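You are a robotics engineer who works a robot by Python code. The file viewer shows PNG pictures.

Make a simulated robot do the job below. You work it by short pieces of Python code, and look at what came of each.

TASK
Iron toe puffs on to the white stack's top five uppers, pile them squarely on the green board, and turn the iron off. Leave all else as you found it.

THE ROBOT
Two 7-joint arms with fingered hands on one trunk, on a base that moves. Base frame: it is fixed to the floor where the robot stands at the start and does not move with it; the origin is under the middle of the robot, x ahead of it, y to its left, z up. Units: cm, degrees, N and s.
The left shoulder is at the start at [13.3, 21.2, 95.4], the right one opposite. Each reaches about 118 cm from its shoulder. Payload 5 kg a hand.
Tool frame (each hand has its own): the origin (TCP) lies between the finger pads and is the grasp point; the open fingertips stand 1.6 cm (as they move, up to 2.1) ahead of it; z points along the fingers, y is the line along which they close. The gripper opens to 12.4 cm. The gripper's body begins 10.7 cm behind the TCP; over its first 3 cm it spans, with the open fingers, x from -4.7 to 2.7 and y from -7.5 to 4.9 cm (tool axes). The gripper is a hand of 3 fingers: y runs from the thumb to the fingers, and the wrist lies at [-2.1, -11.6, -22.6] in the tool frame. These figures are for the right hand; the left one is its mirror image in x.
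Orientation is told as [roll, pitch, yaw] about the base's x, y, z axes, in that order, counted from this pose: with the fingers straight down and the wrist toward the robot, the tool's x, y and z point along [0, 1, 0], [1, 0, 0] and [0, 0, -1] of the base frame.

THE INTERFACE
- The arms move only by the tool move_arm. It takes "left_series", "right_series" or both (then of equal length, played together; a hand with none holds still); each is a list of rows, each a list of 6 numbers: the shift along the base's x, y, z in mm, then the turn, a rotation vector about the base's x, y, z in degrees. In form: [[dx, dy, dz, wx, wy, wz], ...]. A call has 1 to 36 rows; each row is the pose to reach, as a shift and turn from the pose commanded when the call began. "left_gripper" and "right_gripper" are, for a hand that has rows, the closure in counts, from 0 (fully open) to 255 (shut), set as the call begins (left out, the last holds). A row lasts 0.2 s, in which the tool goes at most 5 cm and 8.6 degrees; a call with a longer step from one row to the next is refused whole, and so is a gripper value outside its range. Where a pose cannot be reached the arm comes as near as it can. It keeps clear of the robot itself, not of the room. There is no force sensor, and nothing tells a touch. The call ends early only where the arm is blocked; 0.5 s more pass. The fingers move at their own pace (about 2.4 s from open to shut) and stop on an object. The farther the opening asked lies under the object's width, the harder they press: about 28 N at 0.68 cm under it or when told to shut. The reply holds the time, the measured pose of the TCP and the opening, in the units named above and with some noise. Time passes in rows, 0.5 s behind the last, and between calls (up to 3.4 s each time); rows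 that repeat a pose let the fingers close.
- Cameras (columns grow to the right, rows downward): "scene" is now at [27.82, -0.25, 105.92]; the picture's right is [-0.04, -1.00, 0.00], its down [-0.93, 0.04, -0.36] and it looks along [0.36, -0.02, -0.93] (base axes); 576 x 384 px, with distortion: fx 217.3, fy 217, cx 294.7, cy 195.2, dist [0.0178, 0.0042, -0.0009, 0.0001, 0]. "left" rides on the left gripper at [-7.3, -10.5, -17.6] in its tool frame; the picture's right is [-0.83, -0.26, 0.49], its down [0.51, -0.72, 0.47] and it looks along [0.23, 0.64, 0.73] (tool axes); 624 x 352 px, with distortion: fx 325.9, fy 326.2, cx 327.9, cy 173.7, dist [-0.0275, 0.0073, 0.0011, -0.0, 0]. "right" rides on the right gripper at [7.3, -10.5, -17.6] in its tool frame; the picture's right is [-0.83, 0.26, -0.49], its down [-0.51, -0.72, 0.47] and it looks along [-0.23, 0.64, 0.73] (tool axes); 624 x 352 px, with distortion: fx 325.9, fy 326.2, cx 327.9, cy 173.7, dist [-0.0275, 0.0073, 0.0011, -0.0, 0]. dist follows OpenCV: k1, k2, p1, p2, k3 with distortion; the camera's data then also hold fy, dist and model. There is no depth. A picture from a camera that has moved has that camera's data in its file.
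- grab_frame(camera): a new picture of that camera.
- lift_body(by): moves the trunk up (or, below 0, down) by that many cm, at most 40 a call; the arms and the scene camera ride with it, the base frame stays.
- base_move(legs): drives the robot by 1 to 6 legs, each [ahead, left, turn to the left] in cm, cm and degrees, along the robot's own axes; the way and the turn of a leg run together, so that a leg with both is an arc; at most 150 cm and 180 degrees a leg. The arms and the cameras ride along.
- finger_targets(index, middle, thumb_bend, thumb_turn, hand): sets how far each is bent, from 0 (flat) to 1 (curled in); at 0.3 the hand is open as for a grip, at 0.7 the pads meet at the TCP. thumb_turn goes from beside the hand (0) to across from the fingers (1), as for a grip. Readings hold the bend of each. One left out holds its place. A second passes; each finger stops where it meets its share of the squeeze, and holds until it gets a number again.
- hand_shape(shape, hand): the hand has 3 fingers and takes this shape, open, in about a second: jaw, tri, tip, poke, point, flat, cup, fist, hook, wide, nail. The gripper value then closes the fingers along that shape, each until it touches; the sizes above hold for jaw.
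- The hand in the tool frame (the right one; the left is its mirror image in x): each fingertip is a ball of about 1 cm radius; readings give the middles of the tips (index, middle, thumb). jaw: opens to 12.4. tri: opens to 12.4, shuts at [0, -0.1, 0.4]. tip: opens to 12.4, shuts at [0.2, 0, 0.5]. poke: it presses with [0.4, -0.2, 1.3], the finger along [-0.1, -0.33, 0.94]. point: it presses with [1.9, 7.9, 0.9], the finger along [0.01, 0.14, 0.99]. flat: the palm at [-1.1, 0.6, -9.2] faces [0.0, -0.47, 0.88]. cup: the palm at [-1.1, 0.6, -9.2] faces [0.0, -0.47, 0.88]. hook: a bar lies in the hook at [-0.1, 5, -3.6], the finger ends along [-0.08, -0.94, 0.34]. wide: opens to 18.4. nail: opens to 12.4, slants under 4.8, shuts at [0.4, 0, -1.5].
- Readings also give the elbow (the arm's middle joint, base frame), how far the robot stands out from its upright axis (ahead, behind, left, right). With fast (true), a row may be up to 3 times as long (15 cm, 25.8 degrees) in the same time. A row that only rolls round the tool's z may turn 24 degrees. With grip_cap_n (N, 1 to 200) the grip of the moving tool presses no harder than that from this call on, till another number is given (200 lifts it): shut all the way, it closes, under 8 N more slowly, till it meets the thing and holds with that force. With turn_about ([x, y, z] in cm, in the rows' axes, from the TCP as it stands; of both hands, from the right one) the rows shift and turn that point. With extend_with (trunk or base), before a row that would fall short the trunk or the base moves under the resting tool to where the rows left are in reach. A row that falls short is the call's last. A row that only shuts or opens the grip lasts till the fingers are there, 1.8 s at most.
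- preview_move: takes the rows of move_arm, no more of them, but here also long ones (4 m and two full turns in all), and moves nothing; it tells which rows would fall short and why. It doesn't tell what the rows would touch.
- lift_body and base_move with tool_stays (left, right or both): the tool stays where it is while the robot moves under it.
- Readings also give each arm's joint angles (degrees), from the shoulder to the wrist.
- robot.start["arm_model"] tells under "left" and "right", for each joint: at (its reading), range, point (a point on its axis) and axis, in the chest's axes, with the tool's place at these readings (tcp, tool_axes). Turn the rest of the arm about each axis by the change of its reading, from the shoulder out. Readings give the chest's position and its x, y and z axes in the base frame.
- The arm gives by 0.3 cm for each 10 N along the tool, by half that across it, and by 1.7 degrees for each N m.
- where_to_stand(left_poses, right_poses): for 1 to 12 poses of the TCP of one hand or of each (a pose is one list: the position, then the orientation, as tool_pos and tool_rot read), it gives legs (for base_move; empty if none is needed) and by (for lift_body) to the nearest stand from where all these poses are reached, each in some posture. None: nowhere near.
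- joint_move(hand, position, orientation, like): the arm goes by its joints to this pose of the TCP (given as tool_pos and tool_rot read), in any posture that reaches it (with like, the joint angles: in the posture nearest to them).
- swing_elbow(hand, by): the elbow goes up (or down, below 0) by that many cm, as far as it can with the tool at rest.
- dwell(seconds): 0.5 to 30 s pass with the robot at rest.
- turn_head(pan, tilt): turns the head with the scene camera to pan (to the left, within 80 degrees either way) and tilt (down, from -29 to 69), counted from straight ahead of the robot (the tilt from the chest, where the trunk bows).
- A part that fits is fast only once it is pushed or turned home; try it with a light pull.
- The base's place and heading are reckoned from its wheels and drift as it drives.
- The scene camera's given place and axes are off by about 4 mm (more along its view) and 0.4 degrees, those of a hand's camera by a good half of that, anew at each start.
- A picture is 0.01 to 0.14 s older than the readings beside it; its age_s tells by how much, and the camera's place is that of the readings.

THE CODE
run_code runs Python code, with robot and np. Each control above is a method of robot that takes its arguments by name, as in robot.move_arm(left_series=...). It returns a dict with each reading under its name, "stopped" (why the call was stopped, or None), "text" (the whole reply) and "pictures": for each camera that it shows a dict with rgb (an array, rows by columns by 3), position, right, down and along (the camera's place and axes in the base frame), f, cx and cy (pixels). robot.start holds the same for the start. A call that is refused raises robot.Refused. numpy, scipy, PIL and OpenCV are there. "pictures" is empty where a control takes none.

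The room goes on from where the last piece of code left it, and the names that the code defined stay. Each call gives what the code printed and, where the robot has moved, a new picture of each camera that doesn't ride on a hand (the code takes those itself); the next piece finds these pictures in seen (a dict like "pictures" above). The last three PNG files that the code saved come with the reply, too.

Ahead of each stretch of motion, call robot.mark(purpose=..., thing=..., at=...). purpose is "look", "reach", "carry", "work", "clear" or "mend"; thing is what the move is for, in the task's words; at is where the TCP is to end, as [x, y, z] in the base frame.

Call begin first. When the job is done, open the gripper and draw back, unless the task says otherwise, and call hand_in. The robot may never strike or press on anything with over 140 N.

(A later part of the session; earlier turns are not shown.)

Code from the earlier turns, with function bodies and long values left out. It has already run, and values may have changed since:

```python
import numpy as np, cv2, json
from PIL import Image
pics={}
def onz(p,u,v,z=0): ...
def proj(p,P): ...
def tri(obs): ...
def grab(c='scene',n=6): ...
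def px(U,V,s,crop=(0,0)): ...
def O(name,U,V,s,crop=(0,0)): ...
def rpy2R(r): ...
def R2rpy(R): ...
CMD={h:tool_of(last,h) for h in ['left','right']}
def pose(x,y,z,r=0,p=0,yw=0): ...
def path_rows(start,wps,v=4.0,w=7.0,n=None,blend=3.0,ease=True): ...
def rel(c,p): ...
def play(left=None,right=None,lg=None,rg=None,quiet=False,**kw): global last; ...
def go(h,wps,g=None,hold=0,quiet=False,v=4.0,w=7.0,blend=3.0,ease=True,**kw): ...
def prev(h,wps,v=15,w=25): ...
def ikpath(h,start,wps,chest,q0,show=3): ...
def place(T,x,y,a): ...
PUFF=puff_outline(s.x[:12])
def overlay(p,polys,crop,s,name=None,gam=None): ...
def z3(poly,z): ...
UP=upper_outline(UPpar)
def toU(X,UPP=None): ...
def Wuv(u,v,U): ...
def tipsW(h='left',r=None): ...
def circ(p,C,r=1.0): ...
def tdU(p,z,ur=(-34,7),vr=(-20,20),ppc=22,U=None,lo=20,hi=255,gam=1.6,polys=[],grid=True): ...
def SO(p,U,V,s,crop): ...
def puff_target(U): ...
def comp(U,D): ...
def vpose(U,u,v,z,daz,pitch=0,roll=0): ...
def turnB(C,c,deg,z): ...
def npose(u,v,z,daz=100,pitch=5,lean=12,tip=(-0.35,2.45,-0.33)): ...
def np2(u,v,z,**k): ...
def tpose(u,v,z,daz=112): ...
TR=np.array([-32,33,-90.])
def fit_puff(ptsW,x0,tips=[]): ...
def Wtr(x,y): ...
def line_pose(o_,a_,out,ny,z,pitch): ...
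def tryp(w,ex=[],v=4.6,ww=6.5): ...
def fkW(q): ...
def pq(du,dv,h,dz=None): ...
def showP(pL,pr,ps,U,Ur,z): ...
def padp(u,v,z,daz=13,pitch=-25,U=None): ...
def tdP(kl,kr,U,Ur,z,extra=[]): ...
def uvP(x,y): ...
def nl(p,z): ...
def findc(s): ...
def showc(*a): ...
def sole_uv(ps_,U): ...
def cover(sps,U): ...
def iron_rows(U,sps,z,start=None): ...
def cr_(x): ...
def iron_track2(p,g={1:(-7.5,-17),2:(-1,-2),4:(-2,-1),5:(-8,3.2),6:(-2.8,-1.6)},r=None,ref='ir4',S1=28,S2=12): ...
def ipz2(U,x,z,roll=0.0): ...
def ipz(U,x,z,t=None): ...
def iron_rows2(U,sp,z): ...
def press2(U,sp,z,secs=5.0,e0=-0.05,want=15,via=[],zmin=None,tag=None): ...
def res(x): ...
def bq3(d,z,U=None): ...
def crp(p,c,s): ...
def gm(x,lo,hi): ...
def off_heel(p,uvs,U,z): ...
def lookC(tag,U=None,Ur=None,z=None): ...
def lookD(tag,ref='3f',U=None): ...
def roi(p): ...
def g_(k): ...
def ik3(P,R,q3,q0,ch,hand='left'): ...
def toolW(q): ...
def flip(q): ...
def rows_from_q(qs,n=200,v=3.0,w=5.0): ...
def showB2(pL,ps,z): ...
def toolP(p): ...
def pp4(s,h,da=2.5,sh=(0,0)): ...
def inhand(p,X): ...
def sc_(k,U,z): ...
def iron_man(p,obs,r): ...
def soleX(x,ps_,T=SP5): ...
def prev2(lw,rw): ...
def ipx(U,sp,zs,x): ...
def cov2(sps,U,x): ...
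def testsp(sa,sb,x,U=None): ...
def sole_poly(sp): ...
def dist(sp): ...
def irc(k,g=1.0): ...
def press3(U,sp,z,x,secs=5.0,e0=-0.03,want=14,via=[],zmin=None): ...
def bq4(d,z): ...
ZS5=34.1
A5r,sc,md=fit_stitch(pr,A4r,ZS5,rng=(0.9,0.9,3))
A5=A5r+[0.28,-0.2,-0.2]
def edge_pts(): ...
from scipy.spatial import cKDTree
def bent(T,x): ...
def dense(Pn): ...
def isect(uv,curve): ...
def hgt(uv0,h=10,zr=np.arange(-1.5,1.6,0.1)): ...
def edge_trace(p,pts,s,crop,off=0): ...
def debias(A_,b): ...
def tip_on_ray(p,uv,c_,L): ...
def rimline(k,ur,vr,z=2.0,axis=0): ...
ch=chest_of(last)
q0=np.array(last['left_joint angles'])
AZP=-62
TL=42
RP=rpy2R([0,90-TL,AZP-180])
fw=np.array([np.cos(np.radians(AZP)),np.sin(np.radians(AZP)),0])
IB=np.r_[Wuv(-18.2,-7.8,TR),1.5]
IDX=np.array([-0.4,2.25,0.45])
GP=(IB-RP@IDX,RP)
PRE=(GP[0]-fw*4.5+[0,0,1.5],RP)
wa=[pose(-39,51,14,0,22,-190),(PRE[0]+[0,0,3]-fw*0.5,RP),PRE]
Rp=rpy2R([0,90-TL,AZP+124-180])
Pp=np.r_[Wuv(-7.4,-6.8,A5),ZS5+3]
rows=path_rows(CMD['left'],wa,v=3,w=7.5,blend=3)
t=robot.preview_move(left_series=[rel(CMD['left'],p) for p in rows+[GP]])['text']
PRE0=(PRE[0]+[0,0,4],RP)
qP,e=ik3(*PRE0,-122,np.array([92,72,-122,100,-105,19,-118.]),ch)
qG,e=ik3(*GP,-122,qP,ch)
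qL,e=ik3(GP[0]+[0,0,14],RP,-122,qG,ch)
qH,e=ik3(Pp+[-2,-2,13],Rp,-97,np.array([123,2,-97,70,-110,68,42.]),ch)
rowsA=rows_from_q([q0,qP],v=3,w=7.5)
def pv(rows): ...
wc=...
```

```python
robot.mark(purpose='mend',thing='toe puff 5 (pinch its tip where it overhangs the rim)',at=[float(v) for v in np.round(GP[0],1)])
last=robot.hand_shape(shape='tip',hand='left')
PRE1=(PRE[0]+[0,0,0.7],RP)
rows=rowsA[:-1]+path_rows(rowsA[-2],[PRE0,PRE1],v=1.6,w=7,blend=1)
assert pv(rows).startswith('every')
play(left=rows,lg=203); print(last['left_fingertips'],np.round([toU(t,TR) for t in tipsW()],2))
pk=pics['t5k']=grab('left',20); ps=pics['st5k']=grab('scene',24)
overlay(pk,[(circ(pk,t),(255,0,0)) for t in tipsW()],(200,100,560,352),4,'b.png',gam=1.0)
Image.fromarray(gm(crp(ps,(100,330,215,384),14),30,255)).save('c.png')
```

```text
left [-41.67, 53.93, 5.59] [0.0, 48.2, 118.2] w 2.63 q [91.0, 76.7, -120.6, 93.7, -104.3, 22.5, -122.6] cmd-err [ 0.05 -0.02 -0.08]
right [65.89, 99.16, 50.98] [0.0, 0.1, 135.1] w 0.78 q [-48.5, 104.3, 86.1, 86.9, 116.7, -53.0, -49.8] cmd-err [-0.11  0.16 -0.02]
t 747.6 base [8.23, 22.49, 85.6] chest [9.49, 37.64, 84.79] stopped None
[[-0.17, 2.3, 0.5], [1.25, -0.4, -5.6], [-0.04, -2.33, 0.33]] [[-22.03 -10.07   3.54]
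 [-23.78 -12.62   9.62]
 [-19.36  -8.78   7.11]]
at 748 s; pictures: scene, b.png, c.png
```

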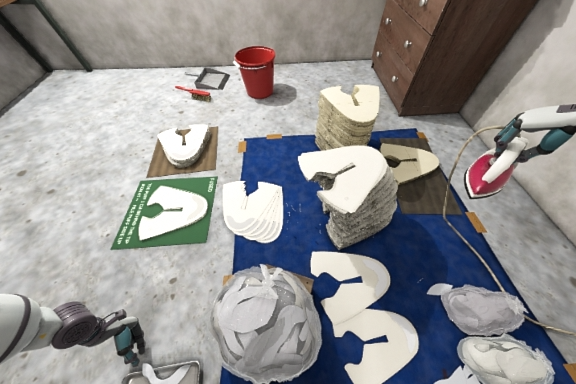

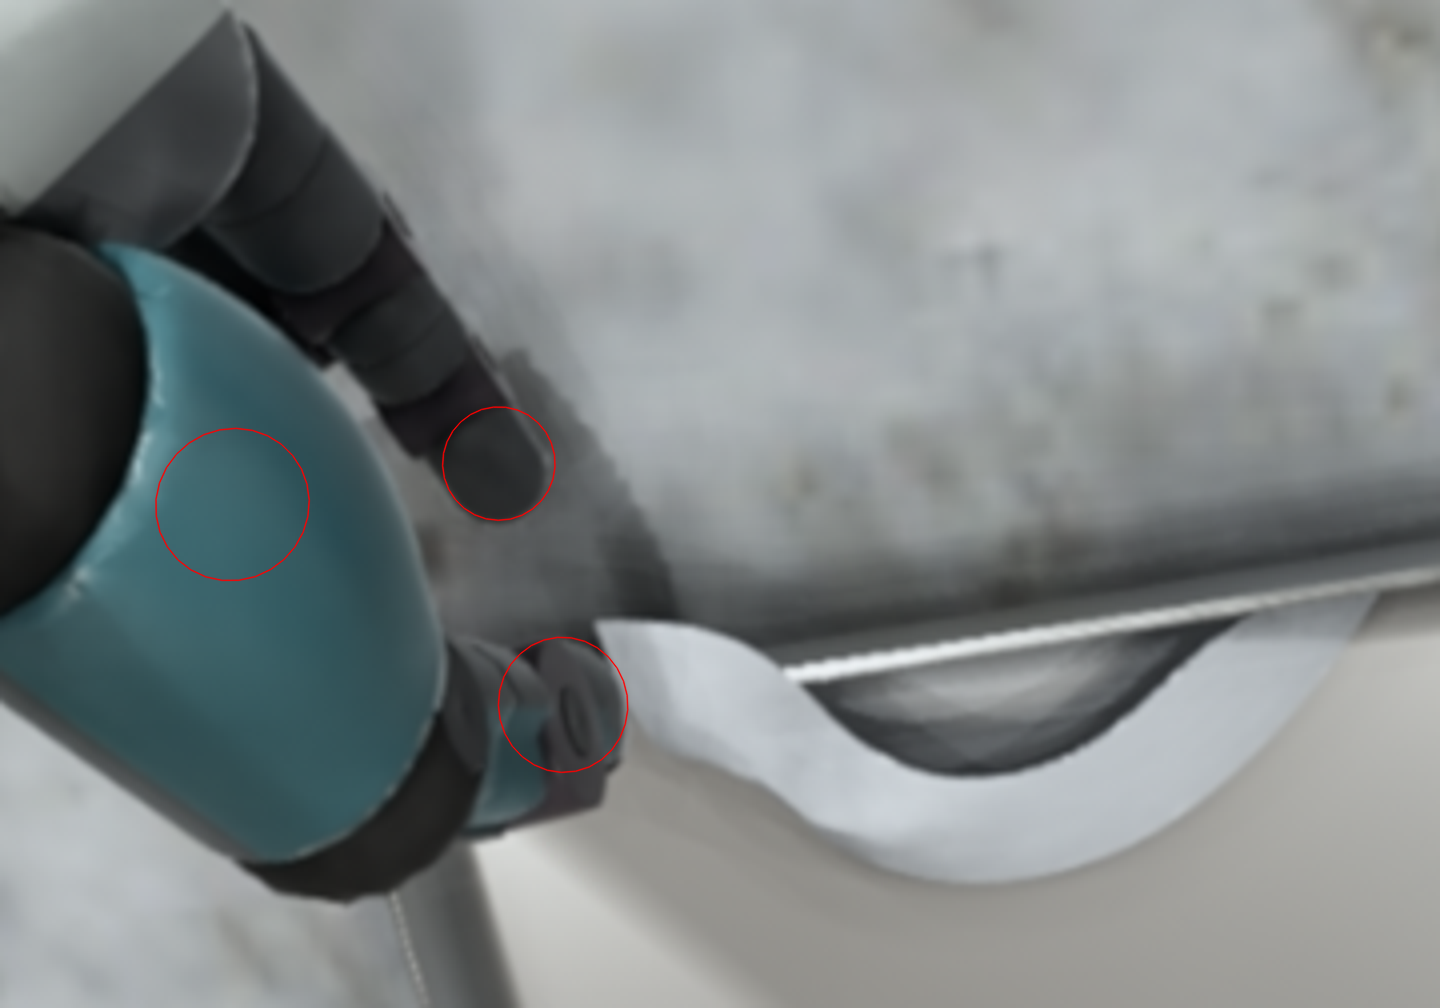

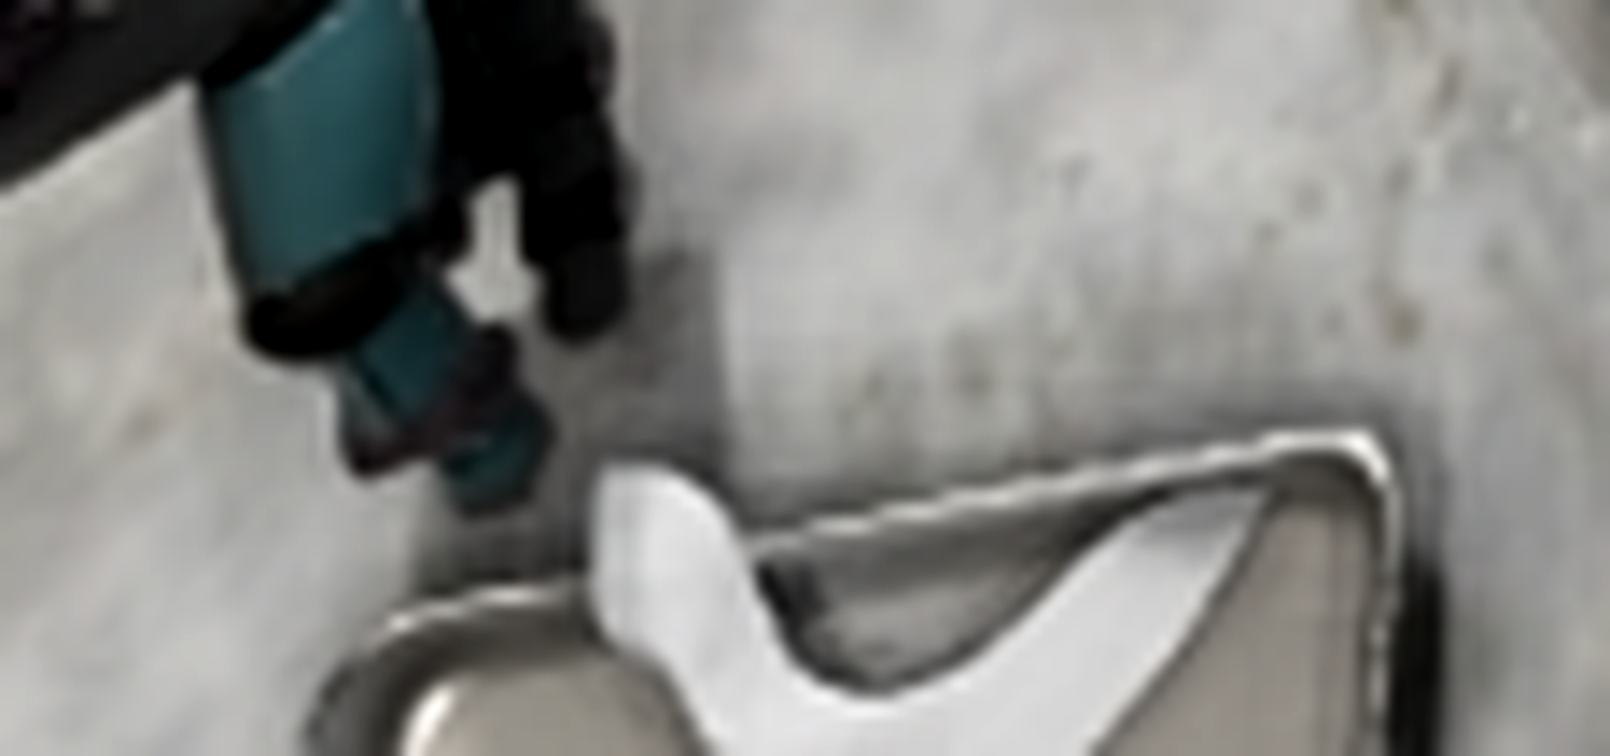

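```python
X,e=tri([O('t5k',597,621,4,(200,100)),O('t5j',807,248,6,(370,200))]); print('tip L-L',np.round(toU(X,TR),2),e)
X,e=tri([O('t5k',597,621,4,(200,100)),SO(ps,600,465,14,(100,330))]); print('tip L-S',np.round(toU(X,TR),2),e)
X,e=tri([O('t5k',805,822,4,(200,100)),O('t5j',395,462,6,(370,200))]); print('crease',np.round(toU(X,TR),2),e)
pa,pb=pics['t5j'],pk
iA=edge_trace(pa,[(800,290),(785,350),(755,405),(710,455),(660,485),(600,515),(540,548),(480,590),(430,660),(407,750),(410,850)],6,(370,200))
for q in edge_trace(pb,[(640,620),(690,625),(740,641),(780,668),(820,705),(860,742),(920,770),(1000,775)],4,(200,100)):
    W,d,un=isect2(q,iA) if 'isect2' in globals() else (None,0,0)
    zs_=np.arange(0,6,0.03); Ws=np.array([onz(pb,*q,z_) for z_ in zs_]); dd=cKDTree(dense(iA)).query(proj(pa,Ws))[0]; i=np.argmin(dd); print('inner',np.round(toU(Ws[i],TR),2),round(dd[i],1),round((dd<0.7).sum()*0.03,2))
for q in [(800,672),(1000,640),(1300,594)]: print('rim',[np.round(toU(onz(pk,*px(*q,4,(200,100)),z_),TR),2).tolist() for z_ in (2.2,2.6)])
for q in [(653,200),(647,560),(640,850)]: print('rim j',[np.round(toU(onz(pa,*px(*q,6,(370,200)),z_),TR),2).tolist() for z_ in (2.2,2.6)])
Image.fromarray(np.hstack([tdU(q_,3.3,ur=(-24,-11),vr=(-13,0),ppc=46,U=np.array(TR),lo=30,hi=240,gam=1.0) for q_ in (pa,pk,dict(ps,cx=ps['cx']+2.5,cy=ps['cy']+0.9))])).save('a.png')
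print(np.round(toU(np.array(pk['position']),TR),1))
```

```text
tip L-L [-18.92  -8.48   3.34] [array([ 0.9, -0.9]), array([-0.7, -1.1])]
tip L-S [-19.2   -8.42   3.84] [array([ 1. , -1.3]), array([-0.4,  0.3])]
crease [-13.88  -4.77   2.01] [array([ 1.2, -1.3]), array([-0.7, -1.5])]
inner [-19.    -7.74   3.66] 0.7 0.06
inner [-18.99  -6.85   3.87] 0.1 0.33
inner [-18.84  -6.     4.2 ] 0.0 0.39
inner [-18.76  -5.36   4.98] 0.1 0.57
inner [-18.64  -4.8    5.97] 1.8 0.0
inner [-16.36  -3.9    3.33] 2.4 0.0
inner [-15.82  -2.87   3.42] 0.0 0.54
inner [-15.12  -1.26   2.49] 0.1 0.3
rim [[-17.14, -4.87, 2.2], [-17.36, -4.89, 2.6]]
rim [[-17.74, -1.2, 2.2], [-17.95, -1.28, 2.6]]
rim [[-18.53, 4.01, 2.2], [-18.72, 3.83, 2.6]]
rim j [[-16.74, -9.16, 2.2], [-16.83, -9.01, 2.6]]
rim j [[-17.53, -4.17, 2.2], [-17.61, -4.08, 2.6]]
rim j [[-18.06, -0.69, 2.2], [-18.14, -0.66, 2.6]]
[-29.8  -6.3  25.2]
at 748 s; pictures: a.png
```

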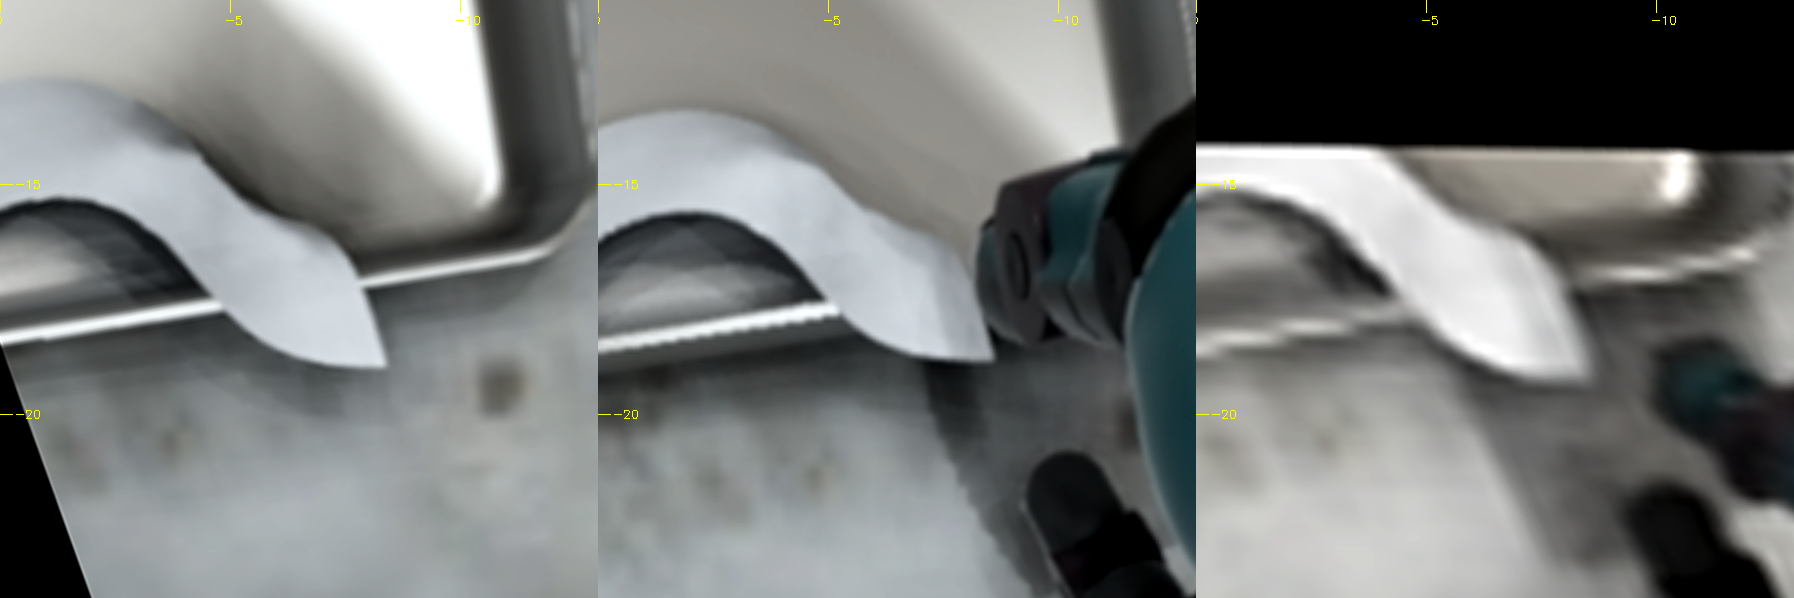

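```python
IDX=np.array([-0.17,2.3,0.5])
def ib(u,v,z): return (np.r_[Wuv(u,v,TR),z]-RP@IDX,RP)
rows=path_rows(CMD['left'],[ib(-20.9,-8.7,1.85),ib(-18.45,-7.3,1.85)],v=1.0,blend=0.6)
rows+=path_rows(rows[-1],[ib(-18.4,-7.3,2.55)],v=0.4)
assert pv(rows).startswith('every')
play(left=rows); print(np.round([toU(t,TR) for t in tipsW()],2))
pk=pics['t5l']=grab('left',10); ps=pics['st5l']=grab('scene',20)
overlay(pk,[(circ(pk,t),(255,0,0)) for t in tipsW()],(260,160,500,352),5,'b.png',gam=1.0)
Image.fromarray(gm(crp(ps,(115,340,205,384),16),30,255)).save('c.png')
```

```text
left [-38.94, 50.43, 4.41] [0.1, 48.1, 118.3] w 2.63 q [85.9, 75.9, -118.9, 96.5, -118.1, 21.0, -108.7] cmd-err [-0.04  0.14 -0.18]
right [65.89, 99.16, 50.98] [0.0, 0.1, 135.1] w 0.78 q [-48.5, 104.3, 86.1, 86.9, 116.7, -53.0, -49.8] cmd-err [-0.11  0.16 -0.02]
t 750.0 base [8.23, 22.49, 85.6] chest [9.49, 37.63, 84.79] stopped None
[[-18.53  -7.34   2.36]
 [-20.28  -9.88   8.45]
 [-15.86  -6.05   5.92]]
at 750 s; pictures: scene, b.png, c.png
```

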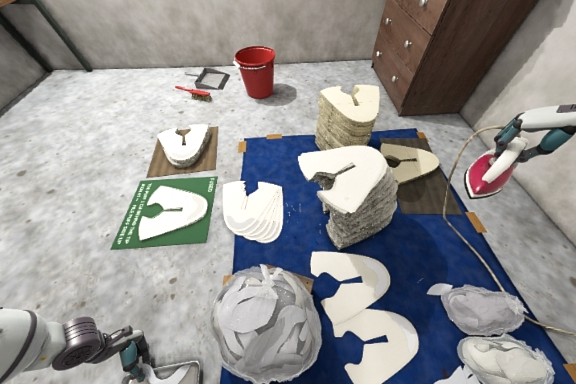

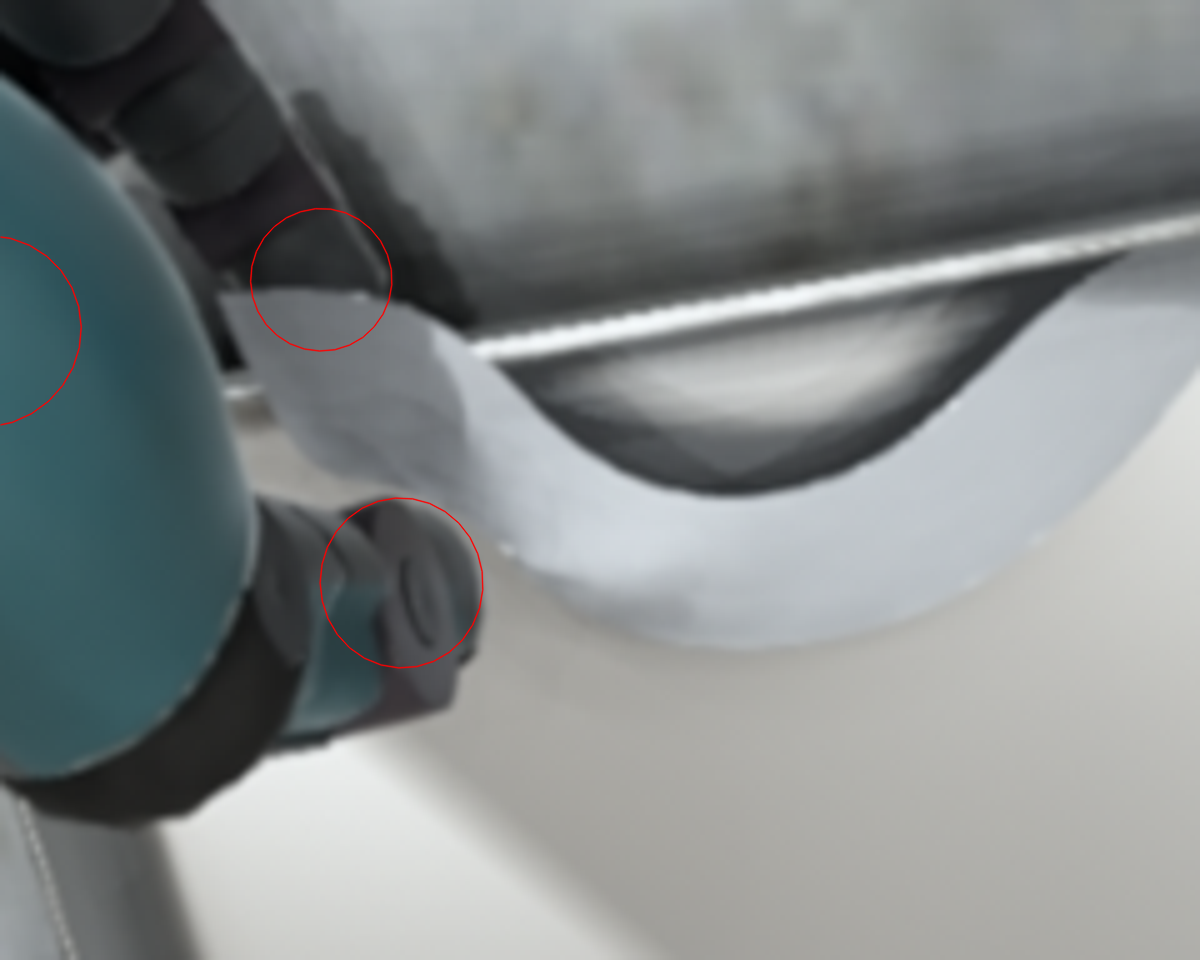

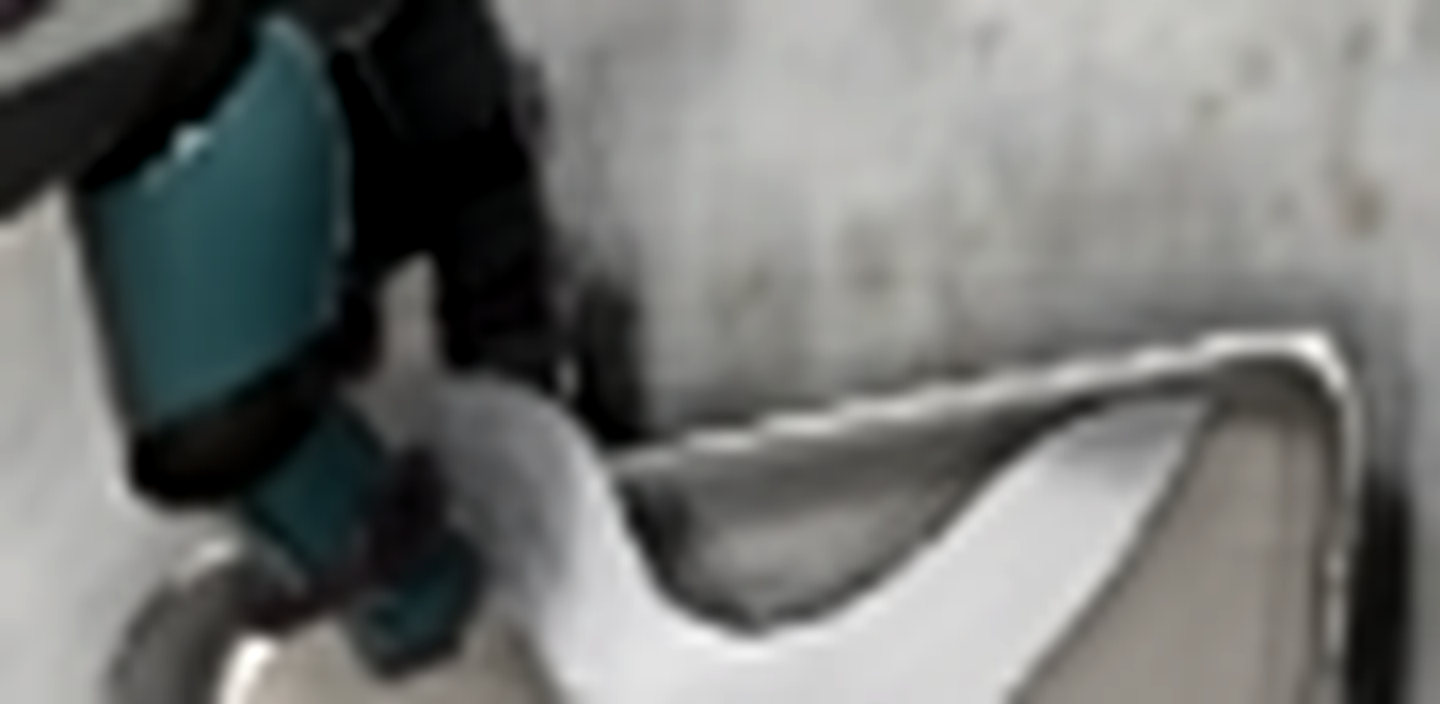

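```python
G5=ib(-18.1,-7.3,2.65)
go('left',[G5],v=0.3,quiet=True)
go('left',[G5],g=255,hold=3,grip_cap_n=8); print(last['left_fingertips'],np.round([toU(t,TR) for t in tipsW()],2))
pk=pics['t5m']=grab('left',10); ps=pics['st5m']=grab('scene',20)
overlay(pk,[(circ(pk,t),(255,0,0)) for t in tipsW()],(260,160,560,352),4.5,'b.png',gam=1.0)
Image.fromarray(gm(crp(ps,(115,340,205,384),16),30,255)).save('c.png')
```

```text
left [-38.83, 50.08, 4.58] [0.1, 48.1, 118.2] w 0.37 q [85.7, 76.1, -118.9, 96.8, -118.6, 21.0, -108.4] cmd-err [ 0.07  0.09 -0.11]
right [65.9, 99.16, 50.98] [0.0, 0.1, 135.1] w 0.78 q [-48.5, 104.3, 86.1, 86.9, 116.7, -53.0, -49.8] cmd-err [-0.1   0.16 -0.02]
t 753.4 base [8.23, 22.49, 85.6] chest [9.49, 37.63, 84.79] stopped None
[[-0.29, 1.45, 0.51], [1.21, -0.39, -6.5], [0.05, -0.49, 0.26]] [[-17.74  -6.85   3.16]
 [-20.55 -10.05   9.21]
 [-16.6   -6.63   4.77]]
at 753 s; pictures: scene, b.png, c.png
```

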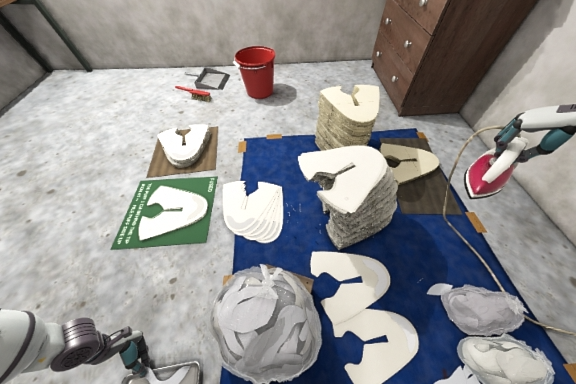

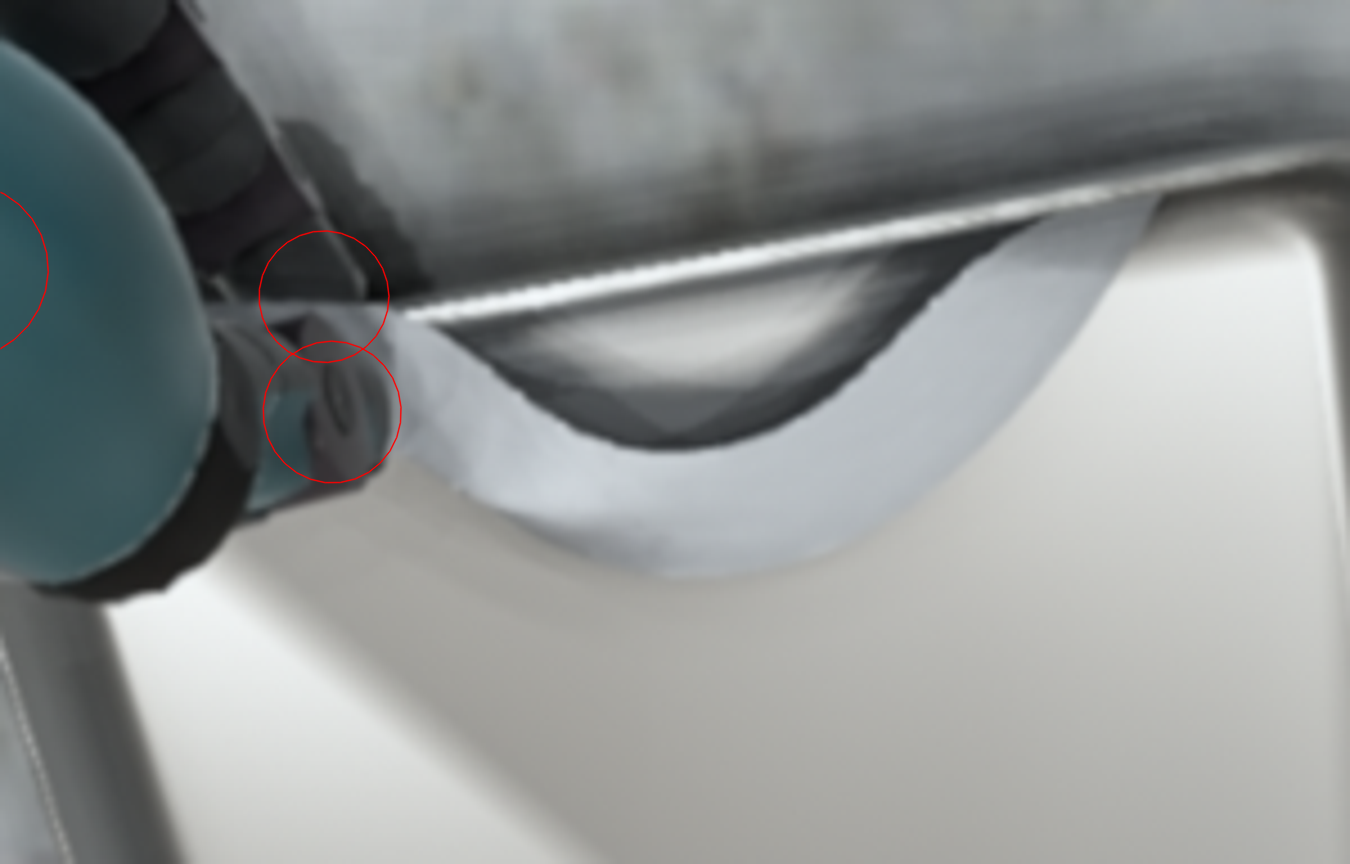

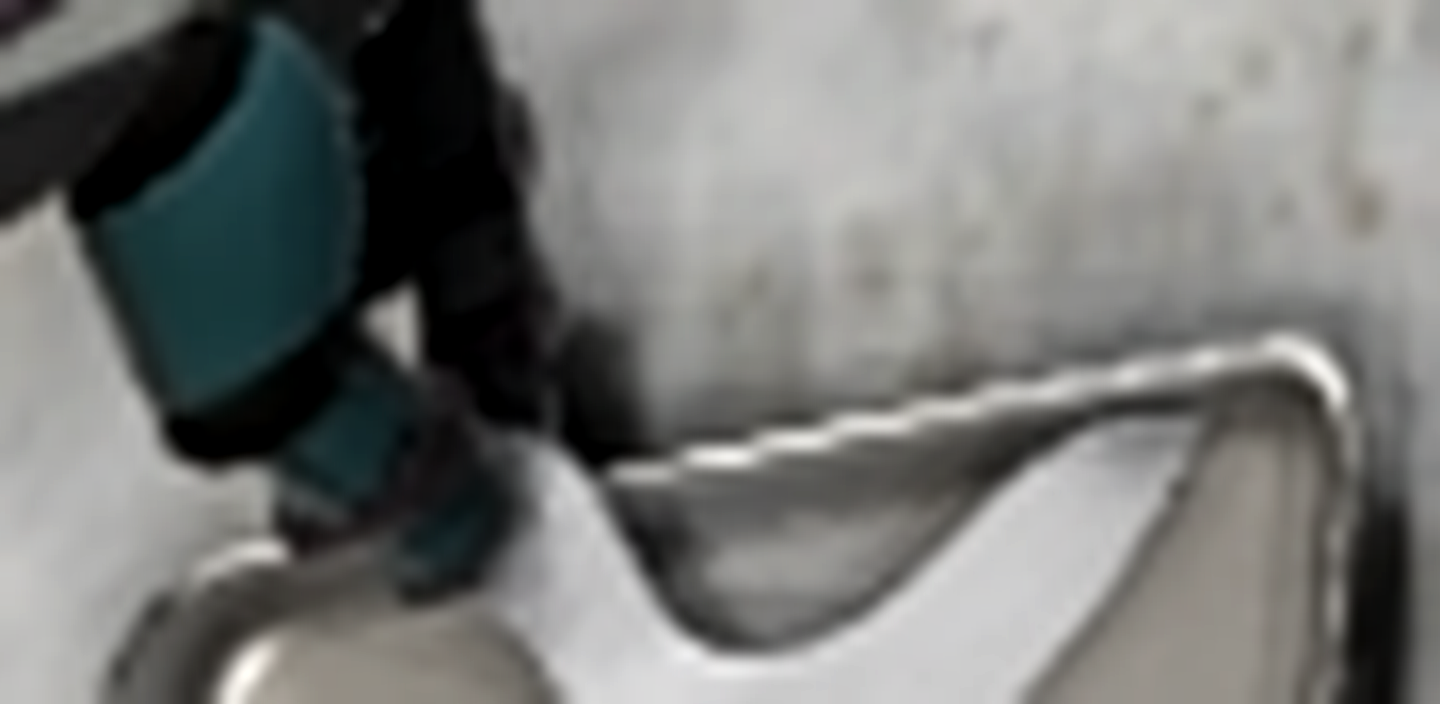

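```python
robot.mark(purpose='carry',thing='toe puff 5',at=[float(v) for v in np.round(Pp,1)])
P0=CMD['left'][0]
rows=path_rows(CMD['left'],[(P0+[0,0,2.0],RP),(P0+fw*1.5+[0,0,14],RP)],v=1.6,blend=1.0)
assert pv(rows).startswith('every')
play(left=rows); print(last['left_fingertips'])
pk=pics['t5n']=grab('left',6); ps=pics['st5n']=grab('scene',16)
overlay(pk,[(circ(pk,t),(255,0,0)) for t in tipsW()],(260,160,560,352),4.5,'b.png',gam=1.0)
Image.fromarray(gm(crp(ps,(90,320,205,384),13),30,255)).save('c.png')
```

```text
left [-38.17, 48.68, 18.55] [0.1, 48.1, 118.3] w 0.28 q [88.1, 93.5, -112.5, 116.4, -119.7, 31.9, -112.2] cmd-err [ 0.03  0.02 -0.14]
right [65.89, 99.16, 50.98] [0.0, 0.1, 135.1] w 0.78 q [-48.5, 104.3, 86.1, 86.9, 116.7, -53.0, -49.8] cmd-err [-0.11  0.16 -0.02]
t 756.0 base [8.23, 22.49, 85.6] chest [9.49, 37.64, 84.79] stopped None
[[-0.29, 1.45, 0.51], [1.28, -0.33, -7.04], [0.05, -0.49, 0.26]]
at 756 s; pictures: scene, b.png, c.png
```

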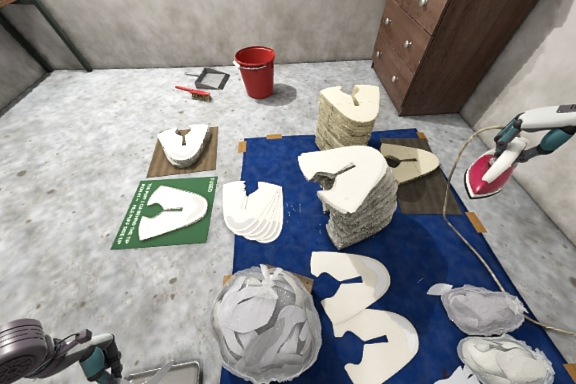

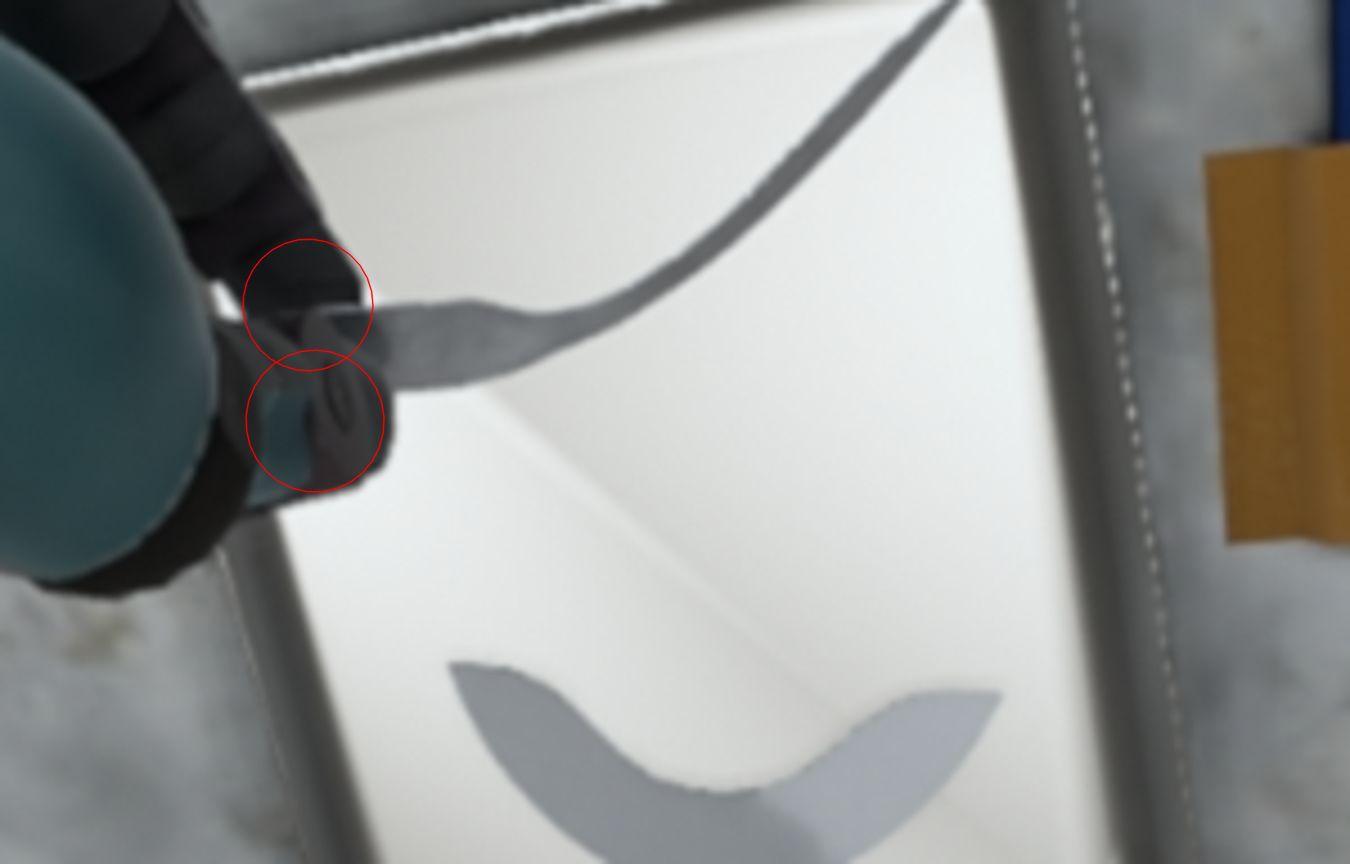

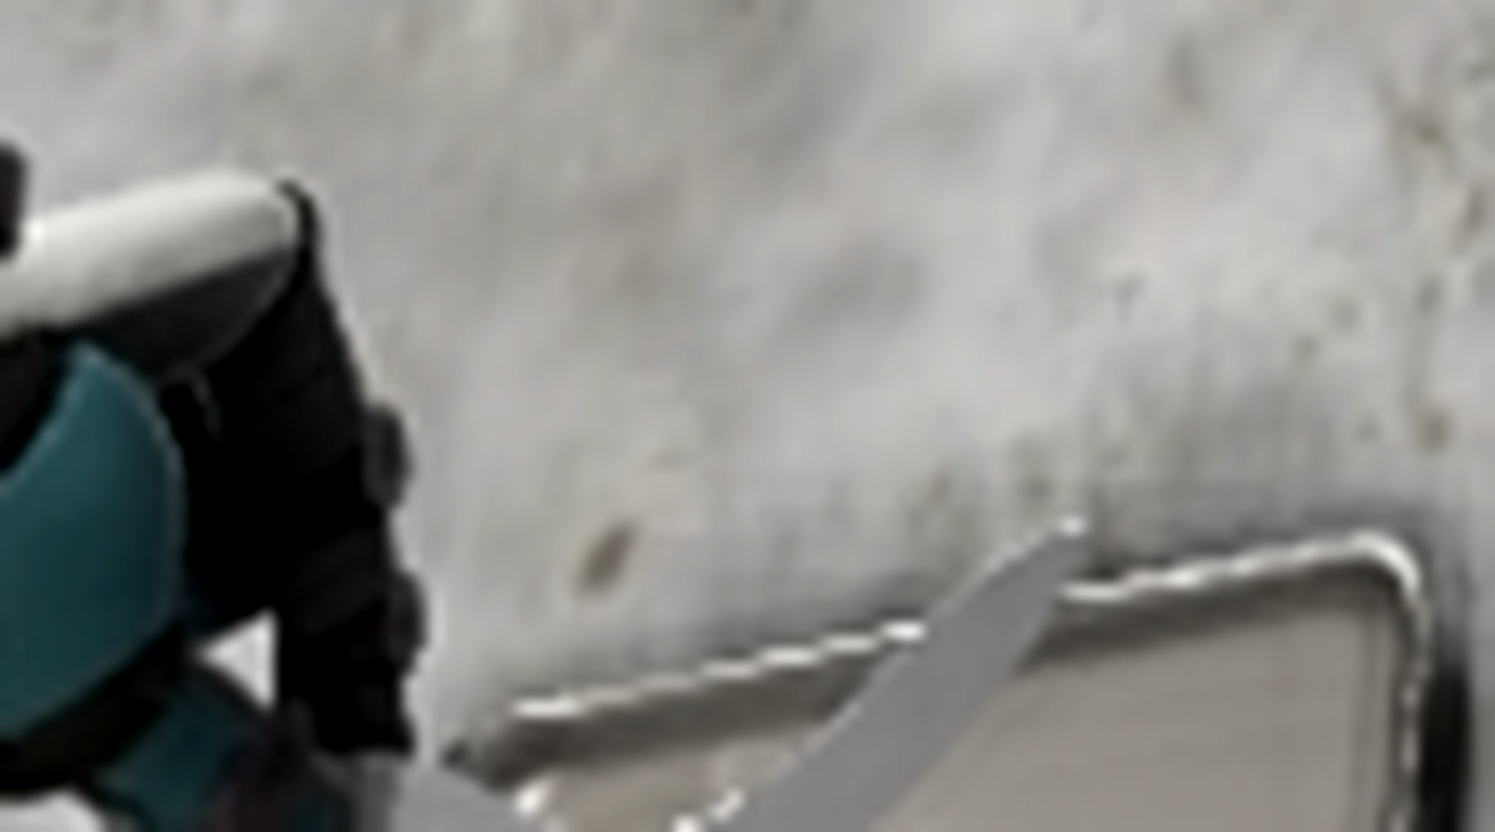

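```python
Rp=rpy2R([0,56,AZP+124-180]); HOV=(Pp+[-2,-2,11],Rp)
wc=[pose(-38,70,32,0,48,150),pose(-22,90,47,0,50,178),pose(6,102,54,0,52,-150),(Pp+[-8,-3,15],Rp),HOV]
rows=path_rows(CMD['left'],wc,v=4.2,w=6,blend=6)
t=pv(rows[::2]+[HOV,(Pp,Rp),(Pp,rpy2R([0,70,AZP+124-180]))]); print(len(rows),t); assert t.startswith('every')
play(left=rows); print(last['left_fingertips'])
robot.grab_frame(camera='left')
pL=pics['p5a']=grab('left',6); pr=pics['rp5a']=grab('right',10); ps=pics['sp5a']=grab('scene',16)
pl=lambda U_:[(z3(place(UP,*U_),ZS5),(0,0,255)),(z3(place(PUFF,*puff_target(U_)),ZS5+0.1),(255,0,0))]
overlay(pL,pl(A5),(250,100,624,352),3.6,'b.png',gam=1.0); overlay(pr,pl(A5r),(150,0,360,130),7,'a.png',gam=1.2)
overlay(dict(ps,cx=ps['cx']+2.5,cy=ps['cy']+0.9),pl(A5),(330,115,430,200),12,'c.png',gam=1.4)
```

```text
30 every row is in reach
left [36.79, 108.09, 47.97] [0.3, 56.3, -117.6] w 0.17 q [122.7, 7.4, -87.3, 85.7, -120.6, 78.5, 56.3] cmd-err [ 0.03  0.15 -0.13]
right [65.89, 99.15, 50.99] [0.0, 0.1, 135.1] w 0.77 q [-49.1, 104.4, 86.4, 86.7, 116.7, -52.9, -49.9] cmd-err [-0.11  0.15 -0.01]
t 763.2 base [8.23, 22.49, 85.6] chest [9.49, 37.58, 85.04] stopped None
[[-0.29, 1.45, 0.51], [1.28, -0.33, -7.04], [-0.07, -0.43, 0.29]]
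at 763 s; pictures: scene, b.png, a.png, c.png
```

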